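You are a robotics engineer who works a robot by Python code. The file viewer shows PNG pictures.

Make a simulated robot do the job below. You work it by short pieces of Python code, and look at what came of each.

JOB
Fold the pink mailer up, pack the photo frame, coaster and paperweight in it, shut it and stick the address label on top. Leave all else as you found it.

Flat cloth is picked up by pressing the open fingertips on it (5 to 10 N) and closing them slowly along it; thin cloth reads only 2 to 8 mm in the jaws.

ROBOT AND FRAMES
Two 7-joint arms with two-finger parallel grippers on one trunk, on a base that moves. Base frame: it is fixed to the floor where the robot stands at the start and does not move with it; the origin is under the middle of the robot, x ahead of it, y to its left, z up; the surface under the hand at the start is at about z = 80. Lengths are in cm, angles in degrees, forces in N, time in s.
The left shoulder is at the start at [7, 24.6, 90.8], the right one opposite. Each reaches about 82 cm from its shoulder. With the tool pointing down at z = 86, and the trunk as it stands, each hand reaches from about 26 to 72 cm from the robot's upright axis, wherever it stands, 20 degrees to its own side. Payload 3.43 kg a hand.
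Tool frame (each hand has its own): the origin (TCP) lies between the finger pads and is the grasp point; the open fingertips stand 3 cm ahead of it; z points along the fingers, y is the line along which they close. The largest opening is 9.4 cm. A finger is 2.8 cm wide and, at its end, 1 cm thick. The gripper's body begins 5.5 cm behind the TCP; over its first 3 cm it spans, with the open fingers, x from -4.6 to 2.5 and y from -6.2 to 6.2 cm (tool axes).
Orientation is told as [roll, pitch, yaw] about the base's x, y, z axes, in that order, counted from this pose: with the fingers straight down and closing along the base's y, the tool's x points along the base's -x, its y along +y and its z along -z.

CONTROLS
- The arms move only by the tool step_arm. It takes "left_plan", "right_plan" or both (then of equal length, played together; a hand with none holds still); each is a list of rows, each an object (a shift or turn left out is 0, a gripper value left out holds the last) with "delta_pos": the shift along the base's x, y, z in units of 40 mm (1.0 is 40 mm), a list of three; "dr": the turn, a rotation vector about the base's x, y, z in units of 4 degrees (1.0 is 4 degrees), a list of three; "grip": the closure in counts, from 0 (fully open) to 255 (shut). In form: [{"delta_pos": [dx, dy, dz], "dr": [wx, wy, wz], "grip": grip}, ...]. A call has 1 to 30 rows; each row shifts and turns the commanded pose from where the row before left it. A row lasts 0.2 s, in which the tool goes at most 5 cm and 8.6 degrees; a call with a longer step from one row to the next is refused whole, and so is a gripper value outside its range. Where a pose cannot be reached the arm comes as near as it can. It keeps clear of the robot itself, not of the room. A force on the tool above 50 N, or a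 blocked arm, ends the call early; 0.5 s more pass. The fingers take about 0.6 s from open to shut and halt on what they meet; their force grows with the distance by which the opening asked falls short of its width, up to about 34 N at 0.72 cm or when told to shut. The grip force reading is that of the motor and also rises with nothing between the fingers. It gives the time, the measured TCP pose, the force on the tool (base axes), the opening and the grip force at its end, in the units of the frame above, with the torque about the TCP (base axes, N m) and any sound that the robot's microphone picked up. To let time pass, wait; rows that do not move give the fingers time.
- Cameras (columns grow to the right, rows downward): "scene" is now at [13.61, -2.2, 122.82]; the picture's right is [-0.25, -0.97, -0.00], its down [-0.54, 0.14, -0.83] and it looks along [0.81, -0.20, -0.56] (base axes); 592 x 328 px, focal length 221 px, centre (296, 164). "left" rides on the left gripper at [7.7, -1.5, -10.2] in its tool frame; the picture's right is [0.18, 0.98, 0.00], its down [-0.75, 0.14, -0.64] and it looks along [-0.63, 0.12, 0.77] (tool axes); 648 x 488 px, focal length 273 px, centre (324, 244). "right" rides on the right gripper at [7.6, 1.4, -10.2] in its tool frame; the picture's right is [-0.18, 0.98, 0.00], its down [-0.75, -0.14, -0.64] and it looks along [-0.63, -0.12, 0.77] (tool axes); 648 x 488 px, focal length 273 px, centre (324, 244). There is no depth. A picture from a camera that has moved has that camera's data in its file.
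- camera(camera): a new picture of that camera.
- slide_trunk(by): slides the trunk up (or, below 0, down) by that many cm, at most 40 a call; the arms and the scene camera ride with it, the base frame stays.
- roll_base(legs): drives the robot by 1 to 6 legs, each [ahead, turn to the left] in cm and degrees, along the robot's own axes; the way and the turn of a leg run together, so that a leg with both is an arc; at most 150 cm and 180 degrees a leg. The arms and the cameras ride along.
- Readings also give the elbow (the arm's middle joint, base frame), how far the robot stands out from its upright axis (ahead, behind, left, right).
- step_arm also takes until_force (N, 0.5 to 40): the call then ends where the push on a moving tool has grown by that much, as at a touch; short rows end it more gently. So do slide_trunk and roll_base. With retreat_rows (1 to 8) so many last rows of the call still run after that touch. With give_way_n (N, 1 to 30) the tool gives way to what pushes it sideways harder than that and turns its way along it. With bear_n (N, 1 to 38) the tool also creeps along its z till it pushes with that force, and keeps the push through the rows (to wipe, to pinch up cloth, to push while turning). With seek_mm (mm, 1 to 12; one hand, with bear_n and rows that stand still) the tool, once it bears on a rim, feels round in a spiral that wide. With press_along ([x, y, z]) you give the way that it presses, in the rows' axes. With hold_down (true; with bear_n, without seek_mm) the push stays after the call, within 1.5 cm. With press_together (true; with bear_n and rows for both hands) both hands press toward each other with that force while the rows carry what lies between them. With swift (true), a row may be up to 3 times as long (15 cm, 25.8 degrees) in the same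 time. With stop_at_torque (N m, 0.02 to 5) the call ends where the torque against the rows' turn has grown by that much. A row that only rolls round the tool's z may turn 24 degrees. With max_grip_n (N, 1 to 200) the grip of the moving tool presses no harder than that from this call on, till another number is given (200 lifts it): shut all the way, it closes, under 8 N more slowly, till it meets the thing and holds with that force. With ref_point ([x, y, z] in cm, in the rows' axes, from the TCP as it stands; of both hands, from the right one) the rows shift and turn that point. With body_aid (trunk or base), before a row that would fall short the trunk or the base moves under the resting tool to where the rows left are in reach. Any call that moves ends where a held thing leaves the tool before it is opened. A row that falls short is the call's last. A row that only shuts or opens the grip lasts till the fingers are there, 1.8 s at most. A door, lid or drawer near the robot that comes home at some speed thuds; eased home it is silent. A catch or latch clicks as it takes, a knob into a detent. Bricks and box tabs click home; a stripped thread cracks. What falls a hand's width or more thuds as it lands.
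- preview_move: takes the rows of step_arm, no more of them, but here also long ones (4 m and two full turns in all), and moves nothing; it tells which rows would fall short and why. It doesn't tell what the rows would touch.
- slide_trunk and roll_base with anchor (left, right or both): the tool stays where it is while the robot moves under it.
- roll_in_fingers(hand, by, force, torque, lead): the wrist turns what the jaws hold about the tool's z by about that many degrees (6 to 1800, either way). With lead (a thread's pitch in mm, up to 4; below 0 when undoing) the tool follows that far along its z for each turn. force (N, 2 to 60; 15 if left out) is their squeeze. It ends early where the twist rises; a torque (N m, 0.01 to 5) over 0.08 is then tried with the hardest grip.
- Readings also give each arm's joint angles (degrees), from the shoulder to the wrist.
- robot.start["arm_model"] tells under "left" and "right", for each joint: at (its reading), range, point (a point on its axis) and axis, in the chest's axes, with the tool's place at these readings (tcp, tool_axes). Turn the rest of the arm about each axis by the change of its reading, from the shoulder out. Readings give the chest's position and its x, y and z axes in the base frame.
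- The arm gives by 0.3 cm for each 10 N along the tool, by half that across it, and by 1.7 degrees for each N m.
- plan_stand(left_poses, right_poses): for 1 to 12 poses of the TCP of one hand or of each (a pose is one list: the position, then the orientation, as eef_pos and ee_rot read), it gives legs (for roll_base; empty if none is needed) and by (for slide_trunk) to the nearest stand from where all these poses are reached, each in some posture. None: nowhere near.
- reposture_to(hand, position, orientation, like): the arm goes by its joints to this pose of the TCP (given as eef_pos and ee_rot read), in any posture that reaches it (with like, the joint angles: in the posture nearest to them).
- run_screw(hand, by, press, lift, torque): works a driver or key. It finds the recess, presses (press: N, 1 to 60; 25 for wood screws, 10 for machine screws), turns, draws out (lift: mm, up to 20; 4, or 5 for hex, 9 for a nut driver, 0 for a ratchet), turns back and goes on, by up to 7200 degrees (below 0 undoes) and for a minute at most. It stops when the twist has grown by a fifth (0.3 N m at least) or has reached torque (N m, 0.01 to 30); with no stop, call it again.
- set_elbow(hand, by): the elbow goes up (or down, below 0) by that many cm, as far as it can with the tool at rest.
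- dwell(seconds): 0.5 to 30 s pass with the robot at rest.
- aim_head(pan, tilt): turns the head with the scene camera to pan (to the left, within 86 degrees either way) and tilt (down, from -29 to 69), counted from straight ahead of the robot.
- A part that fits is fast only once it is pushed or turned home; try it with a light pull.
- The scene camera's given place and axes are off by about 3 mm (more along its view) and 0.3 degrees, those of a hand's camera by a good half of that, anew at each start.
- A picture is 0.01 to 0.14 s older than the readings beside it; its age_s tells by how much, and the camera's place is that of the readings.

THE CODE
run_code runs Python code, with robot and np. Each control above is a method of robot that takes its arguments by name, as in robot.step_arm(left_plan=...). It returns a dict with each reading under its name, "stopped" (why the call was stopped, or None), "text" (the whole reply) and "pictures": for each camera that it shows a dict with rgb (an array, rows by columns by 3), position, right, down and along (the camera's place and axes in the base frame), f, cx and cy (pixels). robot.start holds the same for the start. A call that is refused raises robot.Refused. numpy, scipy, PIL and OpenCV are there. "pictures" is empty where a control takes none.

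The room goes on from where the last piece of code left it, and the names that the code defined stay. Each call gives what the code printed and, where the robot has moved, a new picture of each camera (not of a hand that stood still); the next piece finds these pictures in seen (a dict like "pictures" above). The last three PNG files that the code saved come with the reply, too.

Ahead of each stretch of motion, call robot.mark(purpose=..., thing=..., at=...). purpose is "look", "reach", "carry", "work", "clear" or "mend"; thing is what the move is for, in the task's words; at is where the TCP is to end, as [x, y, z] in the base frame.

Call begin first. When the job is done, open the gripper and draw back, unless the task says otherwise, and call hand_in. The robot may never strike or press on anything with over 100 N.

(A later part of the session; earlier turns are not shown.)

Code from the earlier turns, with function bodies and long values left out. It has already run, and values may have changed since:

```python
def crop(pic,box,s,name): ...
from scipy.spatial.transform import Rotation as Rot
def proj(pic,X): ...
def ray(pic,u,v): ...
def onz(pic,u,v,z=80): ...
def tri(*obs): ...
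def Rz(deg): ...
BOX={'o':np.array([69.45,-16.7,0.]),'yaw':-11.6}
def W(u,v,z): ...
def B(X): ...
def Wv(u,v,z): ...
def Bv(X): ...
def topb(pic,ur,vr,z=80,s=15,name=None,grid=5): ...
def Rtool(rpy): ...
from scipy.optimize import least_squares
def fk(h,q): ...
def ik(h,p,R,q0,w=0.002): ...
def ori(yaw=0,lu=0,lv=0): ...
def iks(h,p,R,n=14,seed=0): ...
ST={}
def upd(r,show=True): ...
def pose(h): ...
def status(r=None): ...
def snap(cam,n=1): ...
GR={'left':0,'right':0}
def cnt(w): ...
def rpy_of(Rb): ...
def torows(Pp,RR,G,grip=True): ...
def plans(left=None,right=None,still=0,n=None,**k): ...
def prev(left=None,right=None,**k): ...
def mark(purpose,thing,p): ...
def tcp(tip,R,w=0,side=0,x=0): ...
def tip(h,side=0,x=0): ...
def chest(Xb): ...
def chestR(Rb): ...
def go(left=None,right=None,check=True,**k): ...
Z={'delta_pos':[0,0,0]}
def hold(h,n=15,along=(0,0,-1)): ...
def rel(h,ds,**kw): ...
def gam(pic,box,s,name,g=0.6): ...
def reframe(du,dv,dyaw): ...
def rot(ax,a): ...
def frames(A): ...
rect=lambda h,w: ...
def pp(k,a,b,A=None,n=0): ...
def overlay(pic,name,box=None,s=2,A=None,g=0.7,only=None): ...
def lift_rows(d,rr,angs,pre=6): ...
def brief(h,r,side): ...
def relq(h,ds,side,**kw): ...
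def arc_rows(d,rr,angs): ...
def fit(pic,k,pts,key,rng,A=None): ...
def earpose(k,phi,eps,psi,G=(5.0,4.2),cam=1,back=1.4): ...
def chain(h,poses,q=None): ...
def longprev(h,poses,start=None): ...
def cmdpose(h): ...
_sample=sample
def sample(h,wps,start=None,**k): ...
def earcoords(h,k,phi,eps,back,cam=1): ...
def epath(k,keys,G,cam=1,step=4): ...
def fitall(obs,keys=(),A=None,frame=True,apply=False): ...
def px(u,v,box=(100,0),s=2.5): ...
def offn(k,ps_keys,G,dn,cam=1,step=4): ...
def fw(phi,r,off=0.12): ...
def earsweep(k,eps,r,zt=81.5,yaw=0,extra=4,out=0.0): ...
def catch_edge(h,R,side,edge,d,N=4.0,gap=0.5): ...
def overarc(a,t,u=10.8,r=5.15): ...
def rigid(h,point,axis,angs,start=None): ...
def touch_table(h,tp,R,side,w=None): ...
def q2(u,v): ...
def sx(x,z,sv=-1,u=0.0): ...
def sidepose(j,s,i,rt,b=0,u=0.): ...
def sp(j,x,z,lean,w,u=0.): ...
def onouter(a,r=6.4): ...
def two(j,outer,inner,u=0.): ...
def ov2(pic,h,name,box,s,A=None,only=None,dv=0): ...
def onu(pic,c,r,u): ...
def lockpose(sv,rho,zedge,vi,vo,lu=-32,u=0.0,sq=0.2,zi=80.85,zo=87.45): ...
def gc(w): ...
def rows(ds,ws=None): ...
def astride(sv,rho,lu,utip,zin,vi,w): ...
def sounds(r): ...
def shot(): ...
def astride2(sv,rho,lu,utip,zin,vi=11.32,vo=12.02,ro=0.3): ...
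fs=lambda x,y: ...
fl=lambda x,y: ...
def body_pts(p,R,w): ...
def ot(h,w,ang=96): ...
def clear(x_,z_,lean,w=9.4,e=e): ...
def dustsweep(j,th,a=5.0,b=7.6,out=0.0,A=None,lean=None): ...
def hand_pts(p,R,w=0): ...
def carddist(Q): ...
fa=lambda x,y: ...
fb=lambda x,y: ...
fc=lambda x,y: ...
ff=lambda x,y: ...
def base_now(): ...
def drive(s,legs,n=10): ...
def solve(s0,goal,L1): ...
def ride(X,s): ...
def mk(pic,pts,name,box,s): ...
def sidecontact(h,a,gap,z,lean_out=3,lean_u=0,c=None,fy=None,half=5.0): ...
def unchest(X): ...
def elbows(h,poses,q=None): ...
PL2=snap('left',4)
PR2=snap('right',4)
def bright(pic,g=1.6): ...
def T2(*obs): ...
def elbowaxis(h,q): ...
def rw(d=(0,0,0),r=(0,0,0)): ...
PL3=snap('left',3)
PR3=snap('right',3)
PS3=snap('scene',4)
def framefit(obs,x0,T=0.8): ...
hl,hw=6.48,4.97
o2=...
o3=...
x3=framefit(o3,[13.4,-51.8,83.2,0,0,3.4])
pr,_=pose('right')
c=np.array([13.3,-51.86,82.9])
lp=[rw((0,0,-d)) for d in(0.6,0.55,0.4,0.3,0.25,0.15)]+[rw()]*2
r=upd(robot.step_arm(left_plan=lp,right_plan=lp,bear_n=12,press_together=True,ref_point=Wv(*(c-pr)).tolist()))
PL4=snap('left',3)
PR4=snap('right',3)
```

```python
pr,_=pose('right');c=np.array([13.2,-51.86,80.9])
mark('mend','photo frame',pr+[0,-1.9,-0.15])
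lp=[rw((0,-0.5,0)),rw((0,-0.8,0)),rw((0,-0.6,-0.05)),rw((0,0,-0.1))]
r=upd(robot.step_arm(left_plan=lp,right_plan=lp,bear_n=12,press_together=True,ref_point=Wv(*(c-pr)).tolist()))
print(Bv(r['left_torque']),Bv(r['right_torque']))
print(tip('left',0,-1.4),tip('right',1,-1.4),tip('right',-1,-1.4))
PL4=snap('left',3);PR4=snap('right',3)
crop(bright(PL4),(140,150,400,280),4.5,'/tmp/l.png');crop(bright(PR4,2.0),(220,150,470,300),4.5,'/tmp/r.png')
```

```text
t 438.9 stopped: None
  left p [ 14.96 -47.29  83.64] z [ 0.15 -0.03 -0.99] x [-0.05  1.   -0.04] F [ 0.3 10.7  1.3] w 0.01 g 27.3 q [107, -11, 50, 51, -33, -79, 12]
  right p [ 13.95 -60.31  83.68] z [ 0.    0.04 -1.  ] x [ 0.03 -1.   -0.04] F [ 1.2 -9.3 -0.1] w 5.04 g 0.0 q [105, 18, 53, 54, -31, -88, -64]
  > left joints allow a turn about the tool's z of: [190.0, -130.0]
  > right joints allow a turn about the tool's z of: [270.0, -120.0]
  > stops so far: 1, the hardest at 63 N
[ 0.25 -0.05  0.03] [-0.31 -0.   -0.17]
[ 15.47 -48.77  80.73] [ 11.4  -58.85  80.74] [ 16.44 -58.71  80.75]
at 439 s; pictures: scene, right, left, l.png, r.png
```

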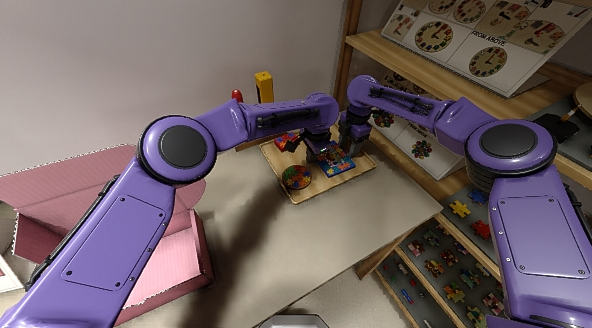

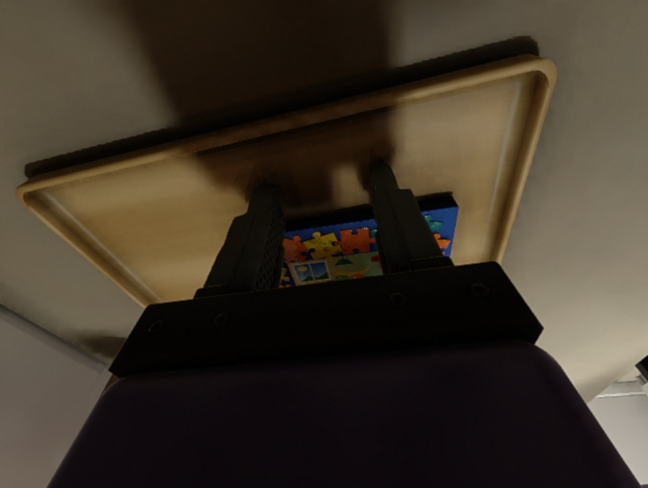

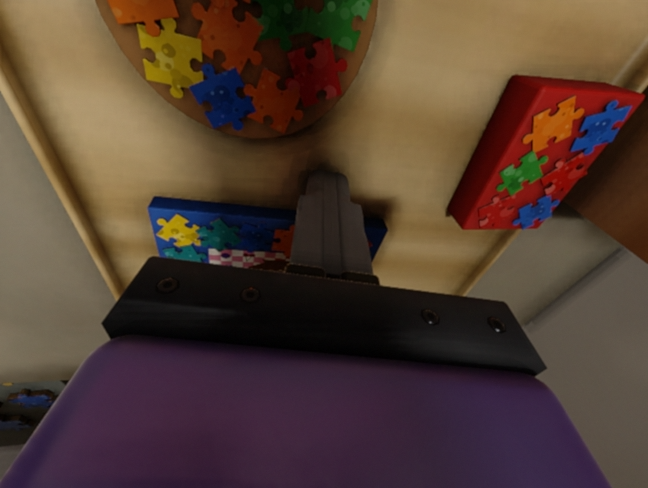

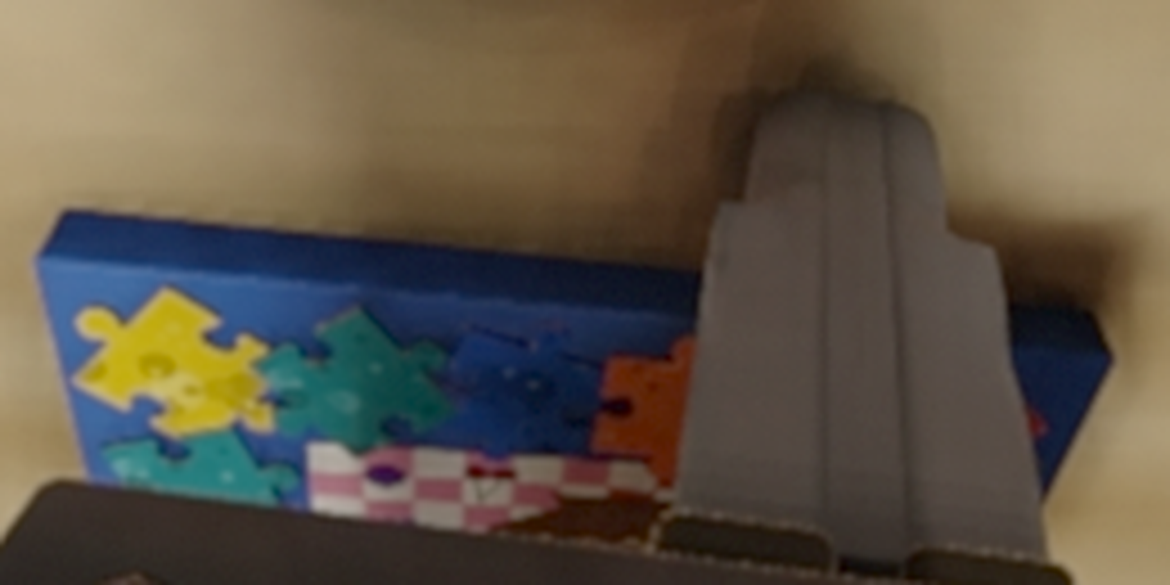

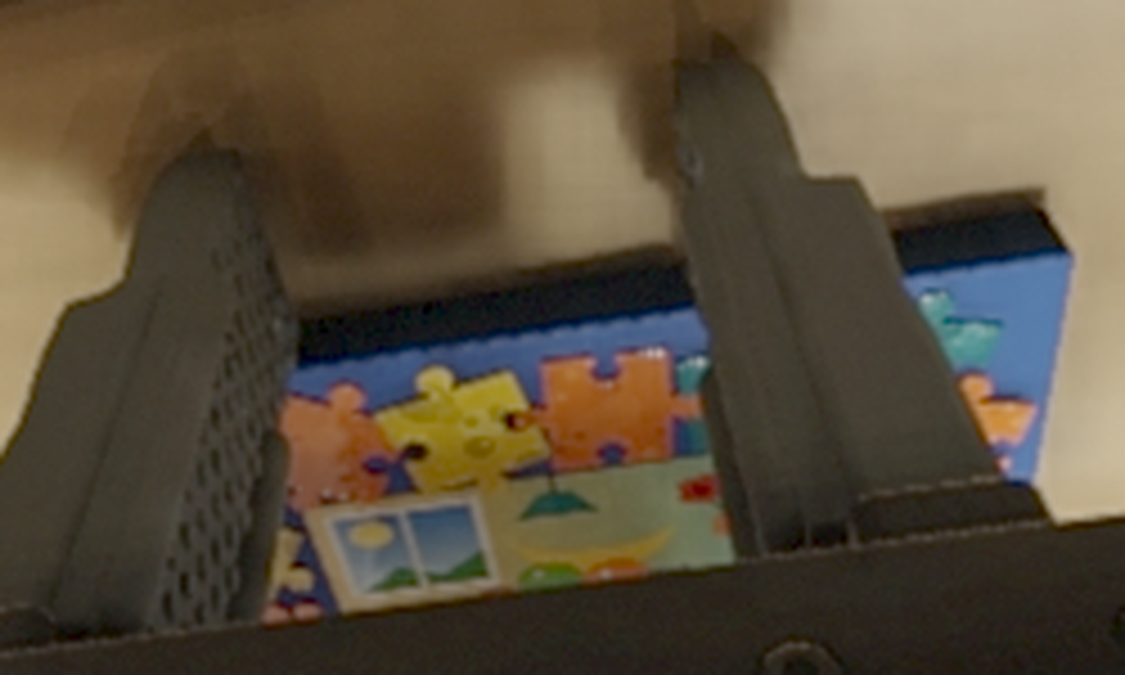

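```python
o4=[(PL4,(-hl,hw,0),(140+37/4.5,150+260/4.5)),(PL4,(hl,hw,0),(140+1113/4.5,150+360/4.5)),(PR4,(-hl,-hw,0),(220+1072/4.5,150+253/4.5)),(PR4,((-hl,-hw,0),(hl,-hw,0)),(220+300/4.5,150+367/4.5))]
x4=framefit(o4,[13.4,-53.8,81.2,0,0,1.4])
FC=np.array([x4[0],-53.82,81.1]);FY=1.6
pl,Rl=pose('left');pr,Rr=pose('right')
La=sidecontact('left',0.0,0.3,80.72,2.7,0);Ra=sidecontact('right',0.0,0.3,80.66,2.7,0)
print(La[0],Ra[0])
wl=[(pl+[0,0.45,0.2],Rl,0),(La[0]+[0,0.1,0.25],La[1],7.0),(La[0],La[1],7.0)]
wr=[(pr+[0,-0.35,0.1],Rr,5.0),(Ra[0]+[0,-0.05,0.2],Ra[1],7.0),(Ra[0],Ra[1],7.0)]
def seq(h,wps,ns,start=None):
    out=[];st=start or cmdpose(h);g0=GR[h]
    for wp,n in zip(wps,ns):
        Pp,RR,G=_sample(h,[wp],n=n,start=st);out+=torows(Pp,RR,G,grip=True);st=(Pp[-1],RR[-1].as_matrix());GR[h]=G[-1]
    gl=GR[h];GR[h]=g0
    return out,int(round(gl))
lp,gl=seq('left',wl,[1,4,1],start=pose('left'));rp,gr=seq('right',wr,[1,4,1],start=pose('right'))
print(robot.preview_move(left_plan=lp,right_plan=rp)['text'])
print(cmdpose('left')[0]-pl,cmdpose('right')[0]-pr)
```

```text
[ 13.28 -53.84  81.31  -1.61  -0.12   1.05] [-0.1 -0.1 -0.8  0.4 -0.7  0.5 -0.1]
[ 13.09 -46.98  83.65] [ 13.47 -60.66  83.59]
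every row is in reach
[-0.   -0.16 -0.04] [-0.02  0.14 -0.  ]
at 439 s; pictures: scene
```

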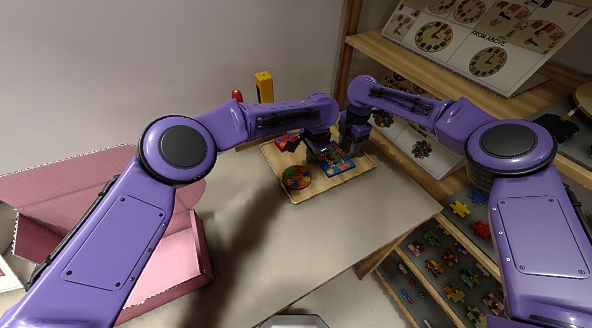

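```python
La=sidecontact('left',0.0,0.3,80.70,2.3,0);Ra=sidecontact('right',0.0,0.3,80.64,2.3,0)
wl=[(pl+[0,0.35,0.2],Rl,0),(La[0]+[0,0.1,0.25],La[1],7.0),(La[0],La[1],7.0)]
wr=[(pr+[0,-0.3,0.1],Rr,5.0),(Ra[0]+[0,-0.05,0.2],Ra[1],7.0),(Ra[0],Ra[1],7.0)]
lp,gl=seq('left',wl,[1,4,1]);rp,gr=seq('right',wr,[1,4,1])
mark('mend','photo frame',Ra[0])
r=upd(robot.step_arm(left_plan=lp,right_plan=rp));GR['left']=gl;GR['right']=gr
for h in('left','right'): print(h,tip(h,1,-1.4),tip(h,-1,-1.4),Bv(r[h+'_torque']))
```

```text
t 440.6 stopped: None
  left p [ 12.99 -47.31  83.77] z [-0.01 -0.06 -1.  ] x [-0.03  1.   -0.06] F [-0.5  0.2 -0.4] w 6.98 g 0.1 q [106, -9, 54, 51, -27, -82, 8]
  right p [ 13.57 -60.32  83.56] z [ 0.    0.05 -1.  ] x [ 0.03 -1.   -0.05] F [-0.6 -0.3  1.9] w 7.06 g 0.1 q [105, 18, 53, 56, -31, -87, -64]
  > left joints allow a turn about the tool's z of: [190.0, -160.0]
  > right joints allow a turn about the tool's z of: [270.0, -120.0]
  > stops so far: 1, the hardest at 63 N
left [ 16.5  -48.76  80.82] [  9.53 -49.    80.89] [-0.01 -0.    0.  ]
right [ 10.   -58.89  80.63] [ 17.06 -58.65  80.64] [0. 0. 0.]
at 441 s; pictures: scene, right, left
```

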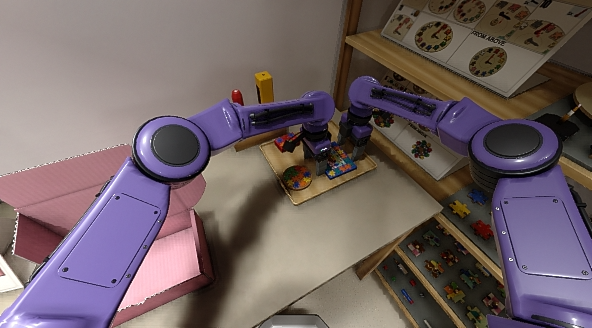

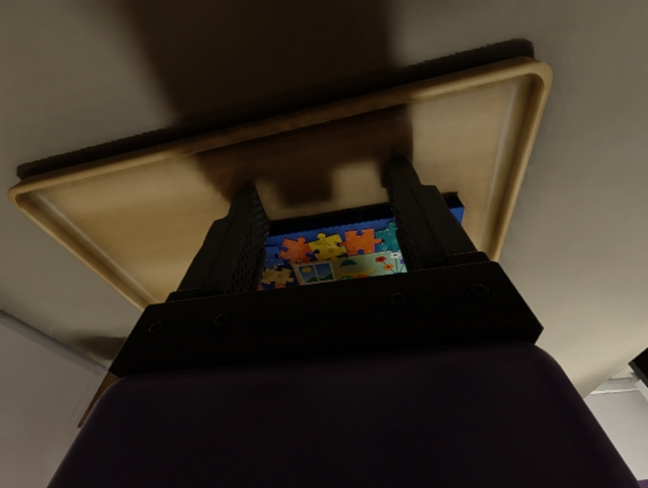

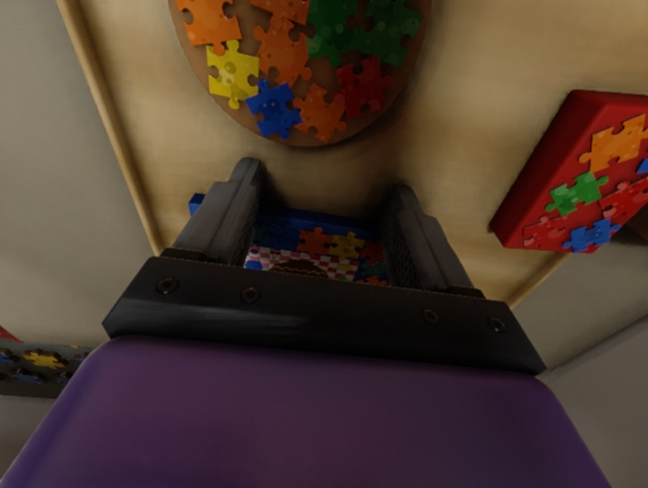

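```python
r=upd(robot.step_arm(left_plan=[rw((0.08,0.12,-0.2),(0.7,-0.45,0))],right_plan=[rw((0,-0.03,0.02))]))
for h in('left','right'): print(h,tip(h,1,-1.4),tip(h,-1,-1.4),Bv(r[h+'_torque']))
pr,_=pose('right')
r=upd(robot.step_arm(left_plan=[Z]*6,right_plan=[Z]*6,bear_n=18,press_together=True,ref_point=Wv(*(FC-pr)).tolist()))
for h in('left','right'): print(h,tip(h,1,-1.4),tip(h,-1,-1.4),Bv(r[h+'_torque']))
PL5=snap('left',3);PR5=snap('right',3)
crop(bright(PL5),(160,140,460,280),4,'/tmp/l.png');crop(bright(PR5,2.0),(200,140,500,300),4,'/tmp/r.png')
```

```text
t 441.4 stopped: None
  left p [ 12.92 -46.87  83.62] z [ 0.   -0.04 -1.  ] x [-0.03  1.   -0.04] F [-0.1 -0.4  2.5] w 6.98 g 0.4 q [106, -9, 53, 50, -27, -83, 8]
  right p [ 13.56 -60.33  83.56] z [ 0.    0.05 -1.  ] x [ 0.03 -1.   -0.05] F [-0.6 -0.3  2.4] w 7.05 g 0.1 q [105, 18, 53, 56, -31, -87, -64]
  > left joints allow a turn about the tool's z of: [190.0, -160.0]
  > right joints allow a turn about the tool's z of: [270.0, -120.0]
  > stops so far: 1, the hardest at 63 N
left [ 16.46 -48.27  80.68] [  9.49 -48.51  80.68] [0.01 0.1  0.03]
right [  9.99 -58.9   80.63] [ 17.03 -58.67  80.64] [ 0.03 -0.02  0.  ]
t 442.7 stopped: None
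  left p [ 13.23 -47.42  83.6 ] z [-0.   -0.02 -1.  ] x [-0.03  1.   -0.02] F [ 1.4 18.3  3.1] w 6.98 g 0.0 q [104, -12, 53, 46, -26, -86, 8]
  right p [ 13.42 -60.27  83.56] z [-0.    0.03 -1.  ] x [ 0.03 -1.   -0.03] F [ -0.7 -18.6  -0.2] w 7.05 g 0.1 q [106, 18, 52, 57, -32, -87, -63]
  > left_mean force: [4.07, 14.44, 2.15]
  > right_mean force: [-4.24, -14.45, 0.54]
  > left joints allow a turn about the tool's z of: [190.0, -160.0]
  > right joints allow a turn about the tool's z of: [270.0, -120.0]
  > stops so far: 1, the hardest at 63 N
left [ 16.76 -48.76  80.62] [  9.78 -48.99  80.63] [ 0.45  0.08 -0.01]
right [  9.84 -58.9   80.61] [ 16.89 -58.68  80.59] [-0.54 -0.02  0.12]
at 443 s; pictures: scene, left, l.png, r.png
```

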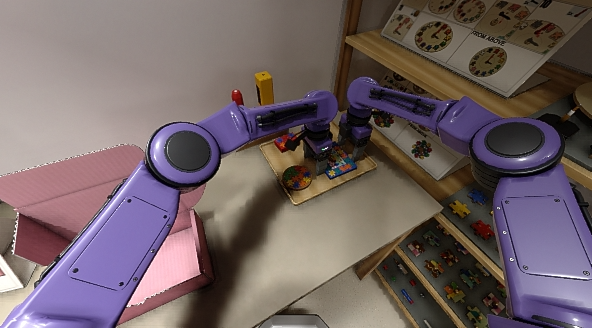

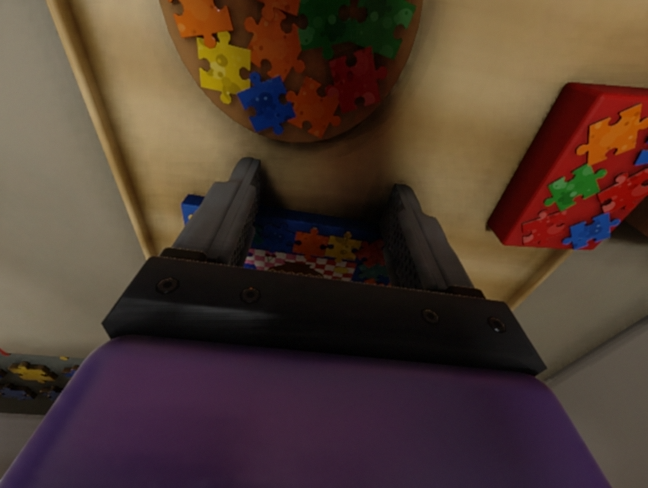

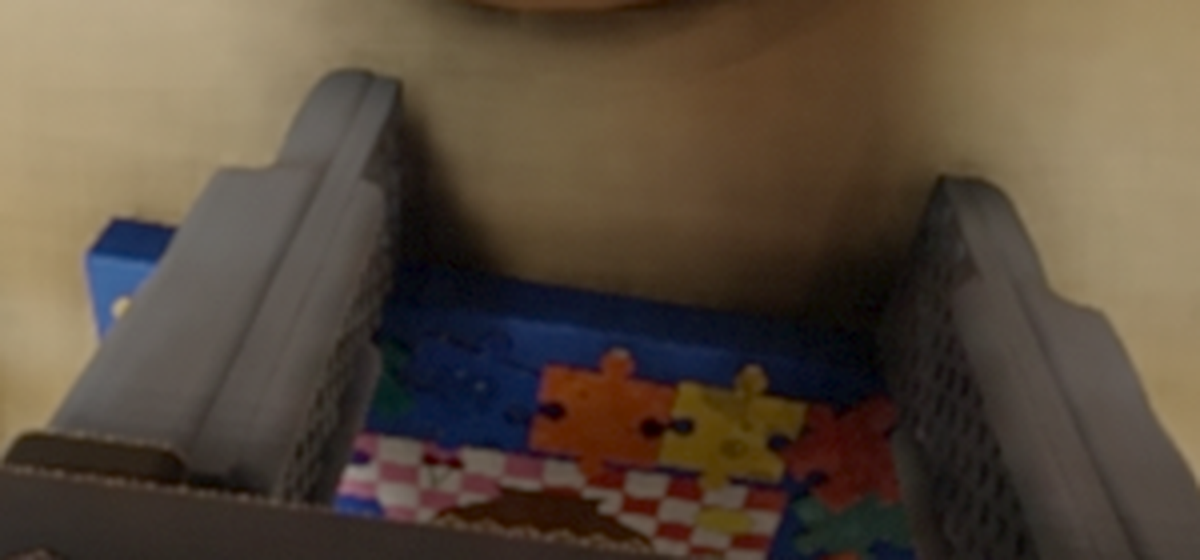

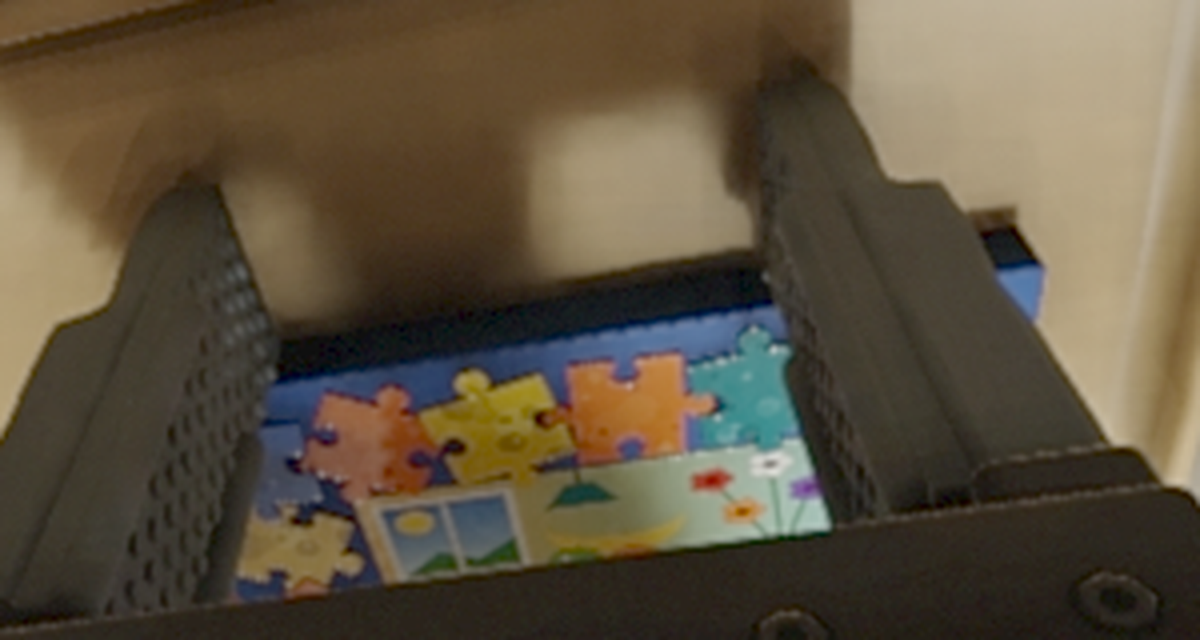

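```python
def framec():
    t=np.array([tip(h,s,-1.4) for h in('left','right') for s in(1,-1)]);c=t.mean(0)+[0,0,0.25]
    d=(t[0]-t[1])+(t[3]-t[2]);return c,np.degrees(np.arctan2(d[1],d[0]))
c,fy=framec();pr,_=pose('right');print(c,fy)
mark('carry','photo frame',np.array([0.5,-7.5,83.4]))
lp=[rw((0,0,d)) for d in(0.25,0.6,1.0,1.2,1.0)]
r=upd(robot.step_arm(left_plan=lp,right_plan=lp,bear_n=18,press_together=True,ref_point=Wv(*(c-pr)).tolist()))
for h in('left','right'): print(h,tip(h,1,-1.4),tip(h,-1,-1.4),Bv(r[h+'_torque']))
PL6=snap('left',3);PR6=snap('right',3)
crop(bright(PL6),(160,140,460,280),4,'/tmp/l.png');crop(bright(PR6,2.0),(200,140,500,300),4,'/tmp/r.png')
```

```text
[ 13.32 -53.83  80.86] 1.8362026715422062
t 444.3 stopped: None
  left p [ 13.26 -47.36  87.49] z [ 0.   -0.02 -1.  ] x [-0.03  1.   -0.02] F [ 0.2 18.2 -0.3] w 6.96 g 0.0 q [108, -11, 54, 46, -22, -90, 10]
  right p [ 13.42 -60.28  87.57] z [-0.    0.03 -1.  ] x [ 0.03 -1.   -0.03] F [  0.1 -17.8  -0.6] w 7.06 g 0.0 q [110, 19, 52, 57, -28, -91, -61]
  > left joints allow a turn about the tool's z of: [200.0, -150.0]
  > right joints allow a turn about the tool's z of: [270.0, -120.0]
  > stops so far: 1, the hardest at 63 N
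left [ 16.79 -48.7   84.52] [  9.83 -48.92  84.52] [ 0.49 -0.01 -0.05]
right [  9.84 -58.9   84.62] [ 16.9  -58.69  84.61] [-0.53  0.05  0.08]
at 444 s; pictures: scene, right, left, l.png, r.png
```

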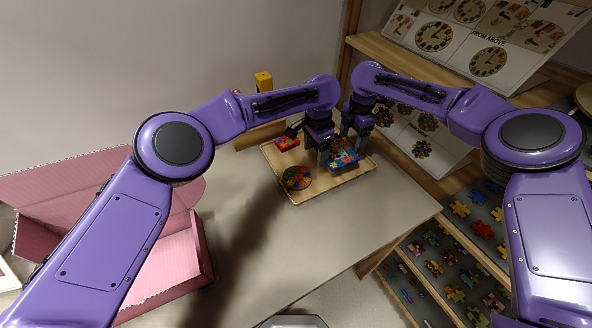

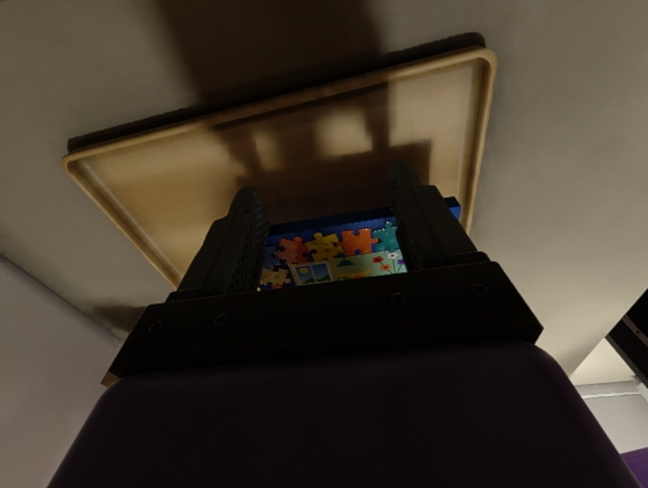

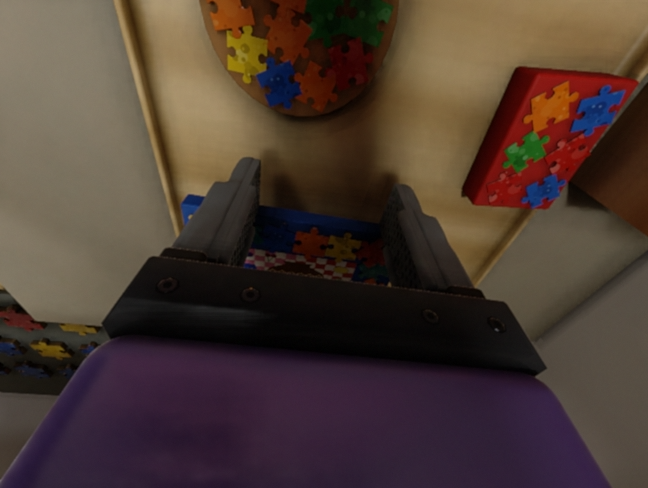

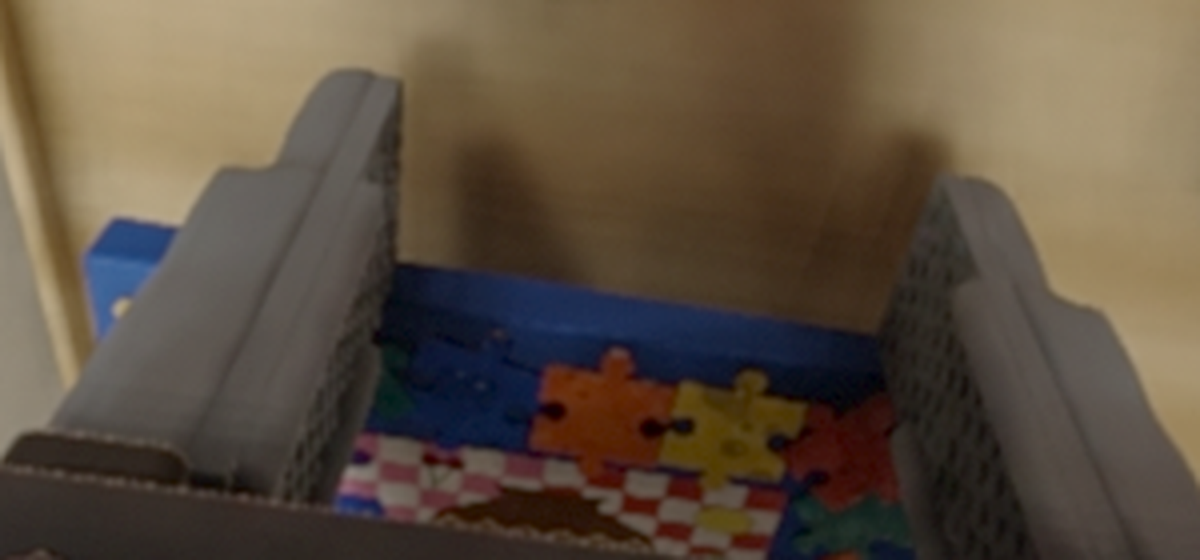

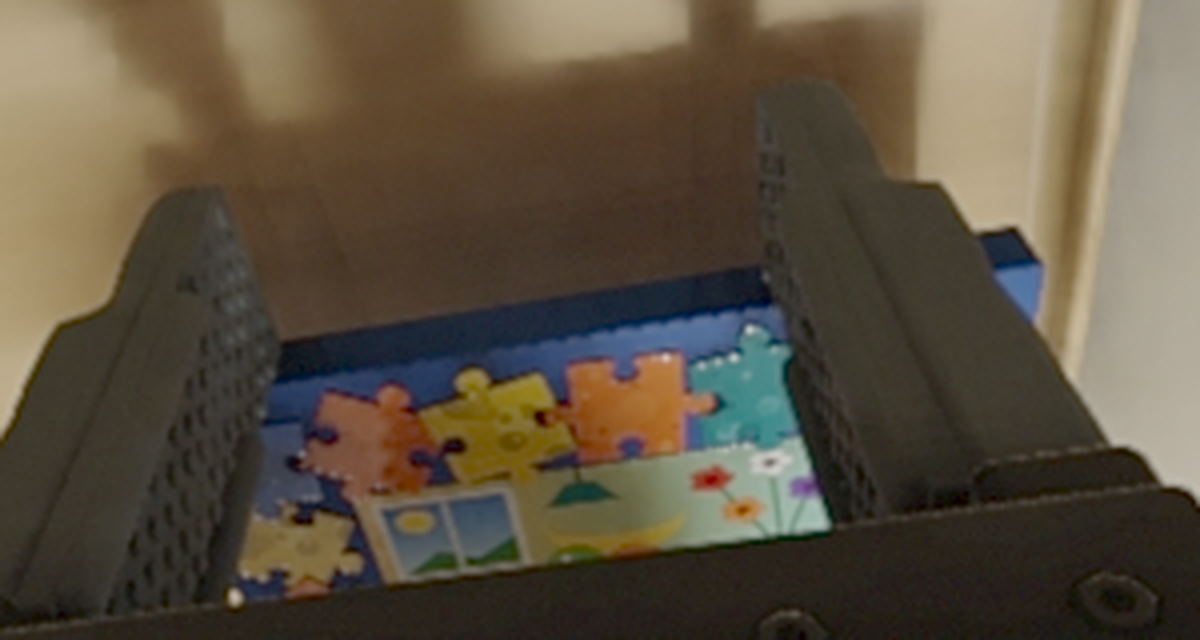

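```python
Snow=base_now();print(Snow)
def xf(Sa,Sb,p,R=None):
    """a pose that is p,R with the base at Sa, carried along to the base at Sb"""
    Q=Rz(Sb[2]-Sa[2]);q=Q@(np.array(p,float)-[Sa[0],Sa[1],0])+[Sb[0],Sb[1],0]
    return q if R is None else (q,Q@R)
def eul(R):
    M=Rz(BOX['yaw'])@R@np.diag([-1.,1,-1]);return Rot.from_matrix(M).as_euler('xyz',degrees=True)
def wpose(p,R): return [float(x) for x in list(W(*p))+list(eul(R))]
print(wpose(*pose('left')),ST['left_eef_pos'],ST['left_ee_rot'])
legs=[[-9,40]]
path=drive(Snow,legs,20);S1=path[-1];print(S1)
tests={'right':{'frame':sidecontact('right',0,0,80.4,2,0,c=[0.4,-1,0],fy=0),'coaster':(np.array([10.9,-40,83.5]),ori(90)),'pw':(np.array([25.4,-43.1,83.5]),ori(8)),
 'pwin':(np.array([0,0,85.]),ori(0)),'DR0':dustsweep('R',0),'DR142':dustsweep('R',142),'tuck':(np.array([8.6,0,109.]),ori(90)),'front':(np.array([-11,-3,92.]),ori(0,lu=-45))},
 'left':{'frame':sidecontact('left',0,0,80.4,2,0,c=[0.4,-1,0],fy=0),'anchor':(np.array([-4,11.8,90.5]),ori(0,lv=15)),'labpick':(np.array([-9.5,40,87.]),ori(0,lu=-75)),'labput':(np.array([-6,0,88.5]),ori(0,lu=-70))}}
for h in tests:
    for k,(p,R) in tests[h].items():
        q,Q=xf(S1,Snow,p,R)
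        a=robot.plan_stand(**{h+'_poses':[wpose(q,Q)]})
        print(h,k,a.get('legs'),a.get('by'),a['text'][:100] if a.get('legs') is None else '')
```

```text
[-37.63 -17.51 -24.32]
[71.51, -64.46, 87.49, 0.0, -1.0999999999999952, -103.59999999999997] [71.51, -64.46, 87.49] [0.0, -1.1, -103.6]
[-46.42 -16.85  15.68]
right frame [] 0.0 
right coaster [] 0.0 
right pw [[0.0, -45.0], [10.61, 0.0], [0.0, 45.0]] 0.0 
right pwin [[0.0, 15.0]] 0.0 
right DR0 [] 0.0 
right DR142 [] 0.0 
right tuck [[7.5, 0.0], [0.0, 15.0]] 0.0 
right front [] 0.0 
left frame [] 0.0 
left anchor [] 0.0 
left labpick [] 0.0 
left labput [] 0.0
at 444 s; pictures: scene
```

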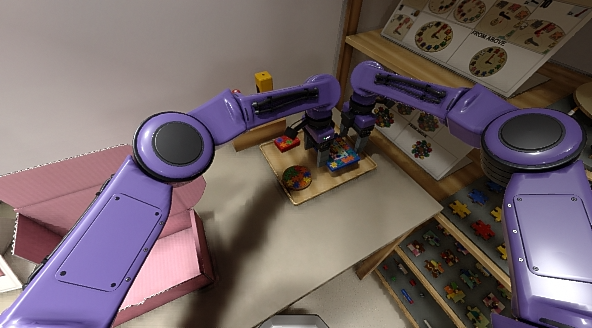

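```python
def ikat(S,h,p,R,dz=0,q0=None):
    q,Q=xf(S,Snow,np.array(p)-[0,0,dz],R)
    q0=np.array(ST[h+'_joint angles']) if q0 is None else q0
    qq,e1,e2=ik(h,chest(q),chestR(Q),q0);E=xf(Snow,S,unchest(fk(h,qq)[2][3]))+[0,0,dz]
    return qq,e1,e2,E
for legs in([[-9,40]],[[-5,40]],[[-5,46]],[[0,-15],[-8,50]],[[0,42]]):
    S=drive(Snow,legs,20)[-1];print(legs,S.round(1))
    for h in tests:
        for k,(p,R) in tests[h].items():
            qq,e1,e2,E=ikat(S,h,p,R)
            q,Q=xf(S,Snow,p,R);a=robot.plan_stand(**{h+'_poses':[wpose(q,Q)]})
            print('  ',h,k,qq.round(0),round(e1,1),round(e2,1),'E',E.round(0),a.get('legs'),a.get('by'))
```

```text
[[-9, 40]] [-46.4 -16.8  15.7]
   right frame [131.   5.  38.  99. -26. -55.  -5.] 0.0 0.0 E [-10. -33. 122.] [] 0.0
   right coaster [136.  61.  29. 102. -50. -80. -25.] 0.0 0.0 E [-14. -59. 114.] [] 0.0
   right pw [115.  34.  22.  53. -15. -80.  25.] 0.0 0.0 E [ -6. -47. 113.] [[0.0, -45.0], [10.61, 0.0], [0.0, 45.0]] 0.0
   right pwin [138. -22.  26.  83.  13. -59.  67.] 0.0 0.0 E [-17. -22. 123.] [[0.0, 15.0]] 0.0
   right DR0 [147.  13.  20.  88.  14. -72.  49.] 0.0 0.0 E [-14. -39. 128.] [] 0.0
   right DR142 [170. -10.  28. 119. -25. -19.  77.] 0.0 0.0 E [-27. -31. 132.] [] 0.0
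   right tuck [ 127.  -10.   54.   36.    6. -122.    6.] 0.0 0.0 E [-12. -25. 121.] [[7.5, 0.0], [0.0, 15.0]] 0.0
   right front [170. -21.  59. 120. -50. -55. 142.] 0.0 0.0 E [-31. -25. 130.] [] 0.0
   left frame [113.  26.  58.  95. -46. -78. -25.] 0.0 0.0 E [-24.  26. 114.] [] 0.0
   left anchor [141.  32.  32. 105. -17. -66.  34.] 0.0 0.0 E [-33.  27. 123.] [] 0.0
   left labpick [164.  54. -34. 116. -93.  50.  -5.] 0.0 0.0 E [-46.  34. 119.] [] 0.0
   left labput [156. -23.  33. 143.   2.  75. -18.] 0.0 0.0 E [-30.  -0. 128.] [] 0.0
[[-5, 40]] [-42.5 -17.1  15.7]
   right frame [136.   2.  39. 105. -25. -50.  -3.] 0.0 0.0 E [ -8. -32. 124.] [] 0.0
   right coaster [130.  73.  41. 112. -57. -91. -14.] 0.0 0.0 E [-13. -63. 110.] [] 0.0
   right pw [127.  32.   9.  70. -12. -69.  23.] 0.0 0.0 E [ -4. -48. 118.] [[7.5, 0.0]] 0.0
   right pwin [143. -23.  31.  90.  11. -56.  70.] 0.0 0.0 E [-15. -22. 124.] [] 10.0
   right DR0 [154.  11.  18.  98.  16. -67.  47.] 0.0 0.0 E [-13. -39. 130.] [] 0.0
   right DR142 [170.  -2.  36. 124. -48. -26. 104.] 0.0 0.0 E [-23. -34. 133.] [] 0.0
   right tuck [ 135.   -6.   53.   52.    6. -113.    7.] 0.0 0.0 E [-10. -28. 124.] [[0.0, -90.0], [-7.5, 0.0], [0.0, 105.0]] 0.0
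   right front [170. -21.  66. 121. -48. -61. 148.] 0.0 0.0 E [-27. -25. 131.] [] 0.0
   left frame [116.  31.  57. 105. -50. -77. -21.] 0.0 0.0 E [-22.  27. 115.] [] 0.0
   left anchor [148.  35.  26. 114. -17. -63.  33.] 0.0 0.0 E [-32.  27. 125.] [] 0.0
   left labpick [ 142.   28.  -41.  119.  140.  -89. -136.] 0.0 0.0 E [-30.  28. 123.] [] 0.0
   left labput [152. -23.  38. 144.   8.  84. -27.] 2.1 4.0 E [-25.  -0. 127.] [] 10.0
[[-5, 46]] [-42.5 -17.4  21.7]
   right frame [141.   4.  33. 111. -23. -46.  -4.] 0.0 0.0 E [ -8. -31. 126.] [] 0.0
   right coaster [ 117.   89.   58.  117.  -59. -104.   -8.] 0.0 0.0 E [-13. -63. 105.] [] 0.0
   right pw [135.  34.  -4.  77.  -8. -63.  18.] 0.0 0.0 E [ -3. -46. 120.] [[0.0, -90.0], [7.5, 0.0], [0.0, 90.0]] 0.0
   right pwin [147. -23.  25.  96.  19. -52.  65.] 0.0 0.0 E [-16. -20. 126.] [] 10.0
   right DR0 [160.  12.  10. 104.  19. -65.  44.] 0.0 0.0 E [-13. -38. 131.] [] 0.0
   right DR142 [170.   6.  34. 129. -58. -32. 116.] 0.0 0.0 E [-19. -36. 133.] [] 0.0
   right tuck [ 140.    1.   48.   62.    5. -108.    7.] 0.0 0.0 E [ -8. -29. 126.] [[0.0, 15.0]] 0.0
   right front [170. -18.  63. 124. -46. -62. 151.] 0.0 0.0 E [-25. -25. 131.] [] 0.0
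   left frame [112.  23.  60.  99. -48. -78. -24.] 0.0 0.0 E [-24.  26. 114.] [] 0.0
   left anchor [140.  30.  36. 107. -17. -66.  34.] 0.0 0.0 E [-32.  27. 123.] [] 0.0
   left labpick [162.  56. -29. 116. -97.  47.  -3.] 0.0 0.0 E [-47.  34. 119.] [] 0.0
   left labput [156. -23.  39. 144.   1.  78. -22.] 0.6 0.7 E [-28.   1. 128.] [] 10.0
[[0, -15], [-8, 50]] [-45.1 -15.6  10.7]
   right frame [130.   1.  42.  98. -27. -56.  -5.] 0.0 0.0 E [-11. -33. 122.] [] 0.0
   right coaster [133.  53.  30. 101. -47. -76. -29.] 0.0 0.0 E [-14. -58. 116.] [] 0.0
   right pw [112.  29.  26.  49. -15. -82.  25.] 0.0 0.0 E [ -7. -47. 112.] [[0.0, -45.0], [10.61, 0.0], [0.0, 45.0]] 0.0
   right pwin [137. -23.  32.  82.   8. -60.  70.] 0.0 0.0 E [-17. -22. 123.] [[0.0, 15.0]] 0.0
   right DR0 [145.  11.  25.  87.  13. -73.  49.] 0.0 0.0 E [-15. -39. 127.] [] 10.0
   right DR142 [170. -10.  32. 118. -24. -19.  75.] 0.0 0.0 E [-28. -31. 132.] [] 0.0
   right tuck [ 126.  -15.   57.   33.    6. -124.    6.] 0.0 0.0 E [-13. -25. 120.] [[7.5, 0.0], [0.0, 15.0]] 0.0
   right front [170. -21.  63. 120. -52. -55. 143.] 0.0 0.0 E [-30. -25. 130.] [] 0.0
   left frame [116.  33.  55. 104. -49. -77. -20.] 0.0 0.0 E [-22.  28. 115.] [] 0.0
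   left anchor [151.  34.  22. 114. -16. -61.  33.] 0.0 0.0 E [-31.  28. 125.] [] 0.0
   left labpick [168.  48. -48. 121. -94.  61.  -9.] 0.0 0.0 E [-41.  34. 122.] [] 0.0
   left labput [154. -23.  36. 144.  11.  80. -23.] 1.4 2.7 E [-27.  -0. 127.] [] 10.0
[[0, 42]] [-37.6 -17.5  17.7]
   right frame [144.  -3.  38. 115. -20. -43.  -3.] 0.0 0.0 E [ -6. -30. 127.] [] 0.0
   right coaster [ 118.   88.   57.  125.  -60. -103.   -4.] 0.0 0.0 E [-11. -65. 105.] [] 0.0
   right pw [140.  29.  -5.  88.  -9. -57.  18.] 0.0 0.0 E [ -1. -47. 122.] [] 0.0
   right pwin [149. -23.  36.  99.  11. -51.  74.] 0.0 0.0 E [-13. -22. 126.] [] 10.0
   right DR0 [164.   9.  15. 111.  21. -62.  44.] 0.0 0.0 E [-12. -39. 132.] [] 0.0
   right DR142 [170.   6.  44. 131. -59. -37. 124.] 0.0 0.0 E [-16. -37. 133.] [] 0.0
   right tuck [ 143.   -2.   52.   67.    6. -105.    9.] 0.0 0.0 E [ -6. -30. 127.] [[0.0, 15.0]] 0.0
   right front [170. -20.  73. 122. -43. -69. 156.] 0.0 0.0 E [-22. -25. 131.] [] -10.0
   left frame [118.  35.  56. 115. -53. -76. -17.] 0.0 0.0 E [-21.  29. 115.] [] 0.0
   left anchor [156.  35.  22. 122. -17. -59.  30.] 0.0 0.0 E [-31.  27. 126.] [] 0.0
   left labpick [ 144.   30.  -45.  121.  135.  -92. -137.] 0.0 0.0 E [-28.  28. 123.] [] 0.0
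   left labput [142. -23.  44. 144.   7. 107. -42.] 3.9 10.4 E [-17.   1. 124.] [] 10.0
at 444 s; pictures: scene
```

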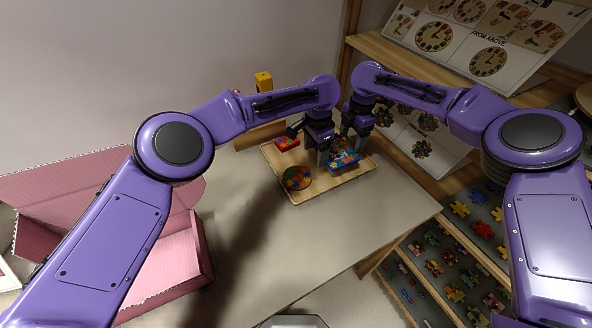

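```python
def cam_pts(h,p,R):
    y=-1.5 if h=='left' else 1.4
    return np.array([p+R@np.array([7.7+a,y+b,-10.2+c]) for a in(-2,2.6) for b in(-2.4,2.4) for c in(-3.5,1.2)])
def allpts(h,p,R,w=0): return np.vstack([hand_pts(p,R,w),cam_pts(h,p,R)])
c,fy=framec();P0={h:pose(h) for h in('left','right')}
def carried(h,c2,fy2):
    Q=Rz(fy2-fy);p,R=P0[h];return Q@(p-c)+c2,Q@R
hd=np.radians(Snow[2]);rad=40
c1=np.array([Snow[0]+rad*np.cos(hd),Snow[1]+rad*np.sin(hd),92.5]);fy1=-20
legs=[[-7,42]];path=drive(Snow,legs,14);S1=path[-1];print(c1,S1)
for S in path:
    out=[]
    for h in('left','right'):
        p,R=xf(Snow,S,*carried(h,c1,fy1));Q=allpts(h,p,R,7);m=Q[Q[:,1]>-20]
        dl=Q[(Q[:,1]>8)&(Q[:,1]<14)]
        out+=[h,p.round(1),m[:,0].max().round(1) if len(m) else None,dl[:,0].max().round(1) if len(dl) else None]
    print(S.round(1),out)
# carry path
def bez(ps,n,ease=True):
    t=np.linspace(0,1,n+1);t=(t*0.35+0.65*(3*t**2-2*t**3)) if ease else t
    ps=np.array(ps,float);k=len(ps)-1
    from math import comb
    return sum(comb(k,i)*((1-t)**(k-i)*t**i)[:,None]*ps[i] for i in range(k+1))
Pc=bez([np.r_[c,fy],np.r_[c+[-1,2,7],fy-1],np.r_[c1,fy1]],16)
lp=[rw(d[:3],(0,0,d[3])) for d in np.diff(Pc,axis=0)]
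print(np.linalg.norm(np.diff(Pc[:,:3],axis=0),axis=1).round(2))
for h in('left','right'): elbows(h,[carried(h,x[:3],x[3]) for x in Pc[::3]]+[carried(h,c1,fy1)])
pr,_=pose('right')
print(robot.preview_move(left_plan=lp,right_plan=lp,ref_point=Wv(*(c-pr)).tolist())['text'])
```

```text
[ -1.18 -33.98  92.5 ] [-44.46 -17.11  17.68]
[-37.6 -17.5 -24.3] ['left', array([  1.1, -28. ,  95.2]), np.float64(5.6), None, 'right', array([ -3.5, -40. ,  95.3]), None, None]
[-38.1 -17.3 -21.3] ['left', array([  1.2, -25.7,  95.2]), np.float64(5.1), None, 'right', array([ -2.8, -38. ,  95.3]), None, None]
[-38.6 -17.1 -18.3] ['left', array([  1.1, -23.5,  95.2]), np.float64(4.5), None, 'right', array([ -2.3, -36. ,  95.3]), None, None]
[-39.  -17.  -15.3] ['left', array([  0.9, -21.3,  95.2]), np.float64(7.8), None, 'right', array([ -1.8, -33.9,  95.3]), None, None]
[-39.5 -16.9 -12.3] ['left', array([  0.6, -19. ,  95.2]), np.float64(7.3), None, 'right', array([ -1.5, -31.8,  95.3]), None, None]
[-40.  -16.8  -9.3] ['left', array([  0.1, -16.9,  95.2]), np.float64(6.8), None, 'right', array([ -1.2, -29.7,  95.3]), None, None]
[-40.5 -16.7  -6.3] ['left', array([ -0.4, -14.7,  95.2]), np.float64(6.1), None, 'right', array([ -1.1, -27.6,  95.3]), None, None]
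[-41.  -16.7  -3.3] ['left', array([ -1.1, -12.5,  95.2]), np.float64(5.4), None, 'right', array([ -1.1, -25.5,  95.3]), None, None]
[-41.5 -16.7  -0.3] ['left', array([ -1.8, -10.4,  95.2]), np.float64(4.9), None, 'right', array([ -1.2, -23.4,  95.3]), np.float64(4.9), None]
[-42.  -16.7   2.7] ['left', array([-2.7, -8.4, 95.2]), np.float64(4.2), None, 'right', array([ -1.4, -21.2,  95.3]), np.float64(4.8), None]
[-42.5 -16.7   5.7] ['left', array([-3.7, -6.4, 95.2]), np.float64(3.4), None, 'right', array([ -1.7, -19.1,  95.3]), np.float64(4.7), None]
[-43.  -16.8   8.7] ['left', array([-4.8, -4.4, 95.2]), np.float64(2.5), None, 'right', array([ -2.1, -17.1,  95.3]), np.float64(4.9), None]
[-43.5 -16.9  11.7] ['left', array([-6. , -2.5, 95.2]), np.float64(1.4), None, 'right', array([ -2.7, -15. ,  95.3]), np.float64(4.4), None]
[-44.  -17.   14.7] ['left', array([-7.3, -0.7, 95.2]), np.float64(0.3), np.float64(-9.8), 'right', array([ -3.3, -13. ,  95.3]), np.float64(3.8), None]
[-44.5 -17.1  17.7] ['left', array([-8.7,  1.1, 95.2]), np.float64(-1.0), np.float64(-11.8), 'right', array([ -4. , -11. ,  95.3]), np.float64(3.1), None]
[0.43 0.63 0.82 1.02 1.24 1.49 1.75 2.01 2.24 2.43 2.54 2.55 2.45 2.2  1.82 1.29]
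left [ 13.3 -47.4  87.5] [108. -11.  54.  47. -22. -90.  10.] 0.0 elbow [  0.5 -16.5 112.2] wrist [ 13.2 -47.  106.5]
left [ 12.9 -46.6  89.1] [111.  -9.  55.  51. -22. -91.  10.] 0.0 elbow [  0.8 -15.4 113.8] wrist [ 12.9 -46.2 108.1]
left [ 11.5 -44.2  91.5] [117.  -3.  56.  63. -22. -89.  11.] 0.0 elbow [  1.5 -12.4 116.9] wrist [ 11.5 -43.9 110.5]
left [  8.7 -39.7  93.5] [125.   7.  58.  81. -25. -86.  11.] 0.0 elbow [  2.1  -7.4 120.3] wrist [  8.8 -39.3 112.5]
left [  5.  -33.9  94.7] [132.  18.  59. 100. -28. -83.  10.] 0.0 elbow [  2.   -1.3 122.7] wrist [  5.1 -33.5 113.7]
left [  1.8 -28.9  95.1] [136.  27.  59. 114. -30. -83.   9.] 0.0 elbow [  1.6   3.6 123.5] wrist [  1.9 -28.6 114.1]
left [  1.1 -28.   95.2] [137.  29.  59. 117. -30. -83.   8.] 0.0 elbow [  1.4   4.6 123.5] wrist [  1.3 -27.6 114.2]
right [ 13.4 -60.3  87.6] [110.  19.  53.  57. -28. -91. -61.] 0.0 elbow [-19.5 -60.6 112.9] wrist [ 13.5 -60.8 106.6]
right [ 12.9 -59.5  89.2] [112.  19.  52.  60. -27. -92. -59.] 0.0 elbow [-20.1 -60.7 114.1] wrist [ 13.  -60.1 108.2]
right [ 11.  -57.1  91.6] [118.  22.  52.  70. -26. -91. -52.] 0.0 elbow [-21.8 -61.2 116.6] wrist [ 11.  -57.7 110.6]
right [  7.1 -52.5  93.6] [127.  25.  50.  85. -26. -87. -40.] 0.0 elbow [-24.6 -61.5 120. ] wrist [  7.1 -53.1 112.6]
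right [  1.9 -46.4  94.8] [136.  25.  49. 102. -26. -82. -25.] 0.0 elbow [-27.3 -60.7 123.4] wrist [  1.8 -47.  113.8]
right [ -2.6 -41.1  95.2] [144.  24.  50. 113. -24. -76. -13.] 0.0 elbow [-29. -59. 126.] wrist [ -2.7 -41.6 114.2]
right [ -3.5 -40.   95.3] [145.  23.  51. 115. -24. -75. -10.] 0.0 elbow [-29.2 -58.5 126.5] wrist [ -3.7 -40.6 114.2]
every row is in reach
at 444 s; pictures: scene
```

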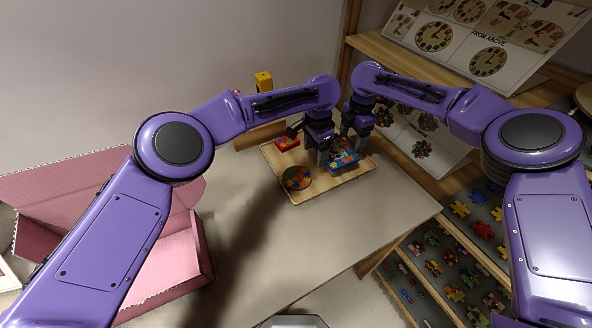

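```python
rad=38
c1=np.array([Snow[0]+rad*np.cos(hd),Snow[1]+rad*np.sin(hd),92.5])
Pc=bez([np.r_[c,fy],np.r_[c+[-1,2,7],fy-1],np.r_[c1,fy1]],17)
lp=[rw(d[:3],(0,0,d[3])) for d in np.diff(Pc,axis=0)]
t=robot.preview_move(left_plan=lp,right_plan=lp,ref_point=Wv(*(c-pr)).tolist())['text'];print(t)
if 'every row is in reach' in t:
    r=upd(robot.step_arm(left_plan=lp,right_plan=lp,bear_n=18,press_together=True,ref_point=Wv(*(c-pr)).tolist()))
    for h in('left','right'): print(h,tip(h,1,-1.4),tip(h,-1,-1.4),Bv(r[h+'_torque']))
    print(framec())
    PL7=snap('left',2);PR7=snap('right',2)
    crop(bright(PL7),(160,140,460,280),4,'/tmp/l.png');crop(bright(PR7,2.0),(200,140,500,300),4,'/tmp/r.png')
```

```text
every row is in reach
t 448.3 stopped: None
  left p [ -1.89 -29.04  95.1 ] z [-0.02 -0.07 -1.  ] x [ 0.34  0.94 -0.07] F [ 3.8 12.1 -0.6] w 6.98 g 0.1 q [142, 25, 58, 120, -28, -74, 7]
  right p [ -4.89 -36.8   95.15] z [ 0.03  0.07 -1.  ] x [-0.34 -0.94 -0.07] F [ -3.4 -12.6  -0.1] w 7.06 g 0.0 q [148, 20, 51, 118, -21, -69, -11]
  > left joints allow a turn about the tool's z of: [160.0, -140.0]
  > right joints allow a turn about the tool's z of: [140.0, -160.0]
  > stops so far: 1, the hardest at 63 N
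left [  0.86 -31.74  92.21] [ -5.71 -29.36  92.19] [-0.78  0.21 -0.04]
right [ -7.65 -34.08  92.26] [ -1.02 -36.49  92.26] [ 0.79 -0.18 -0.01]
(array([ -3.38, -32.92,  92.48]), np.float64(-19.95874592230957))
at 448 s; pictures: scene, right, left, l.png, r.png
```

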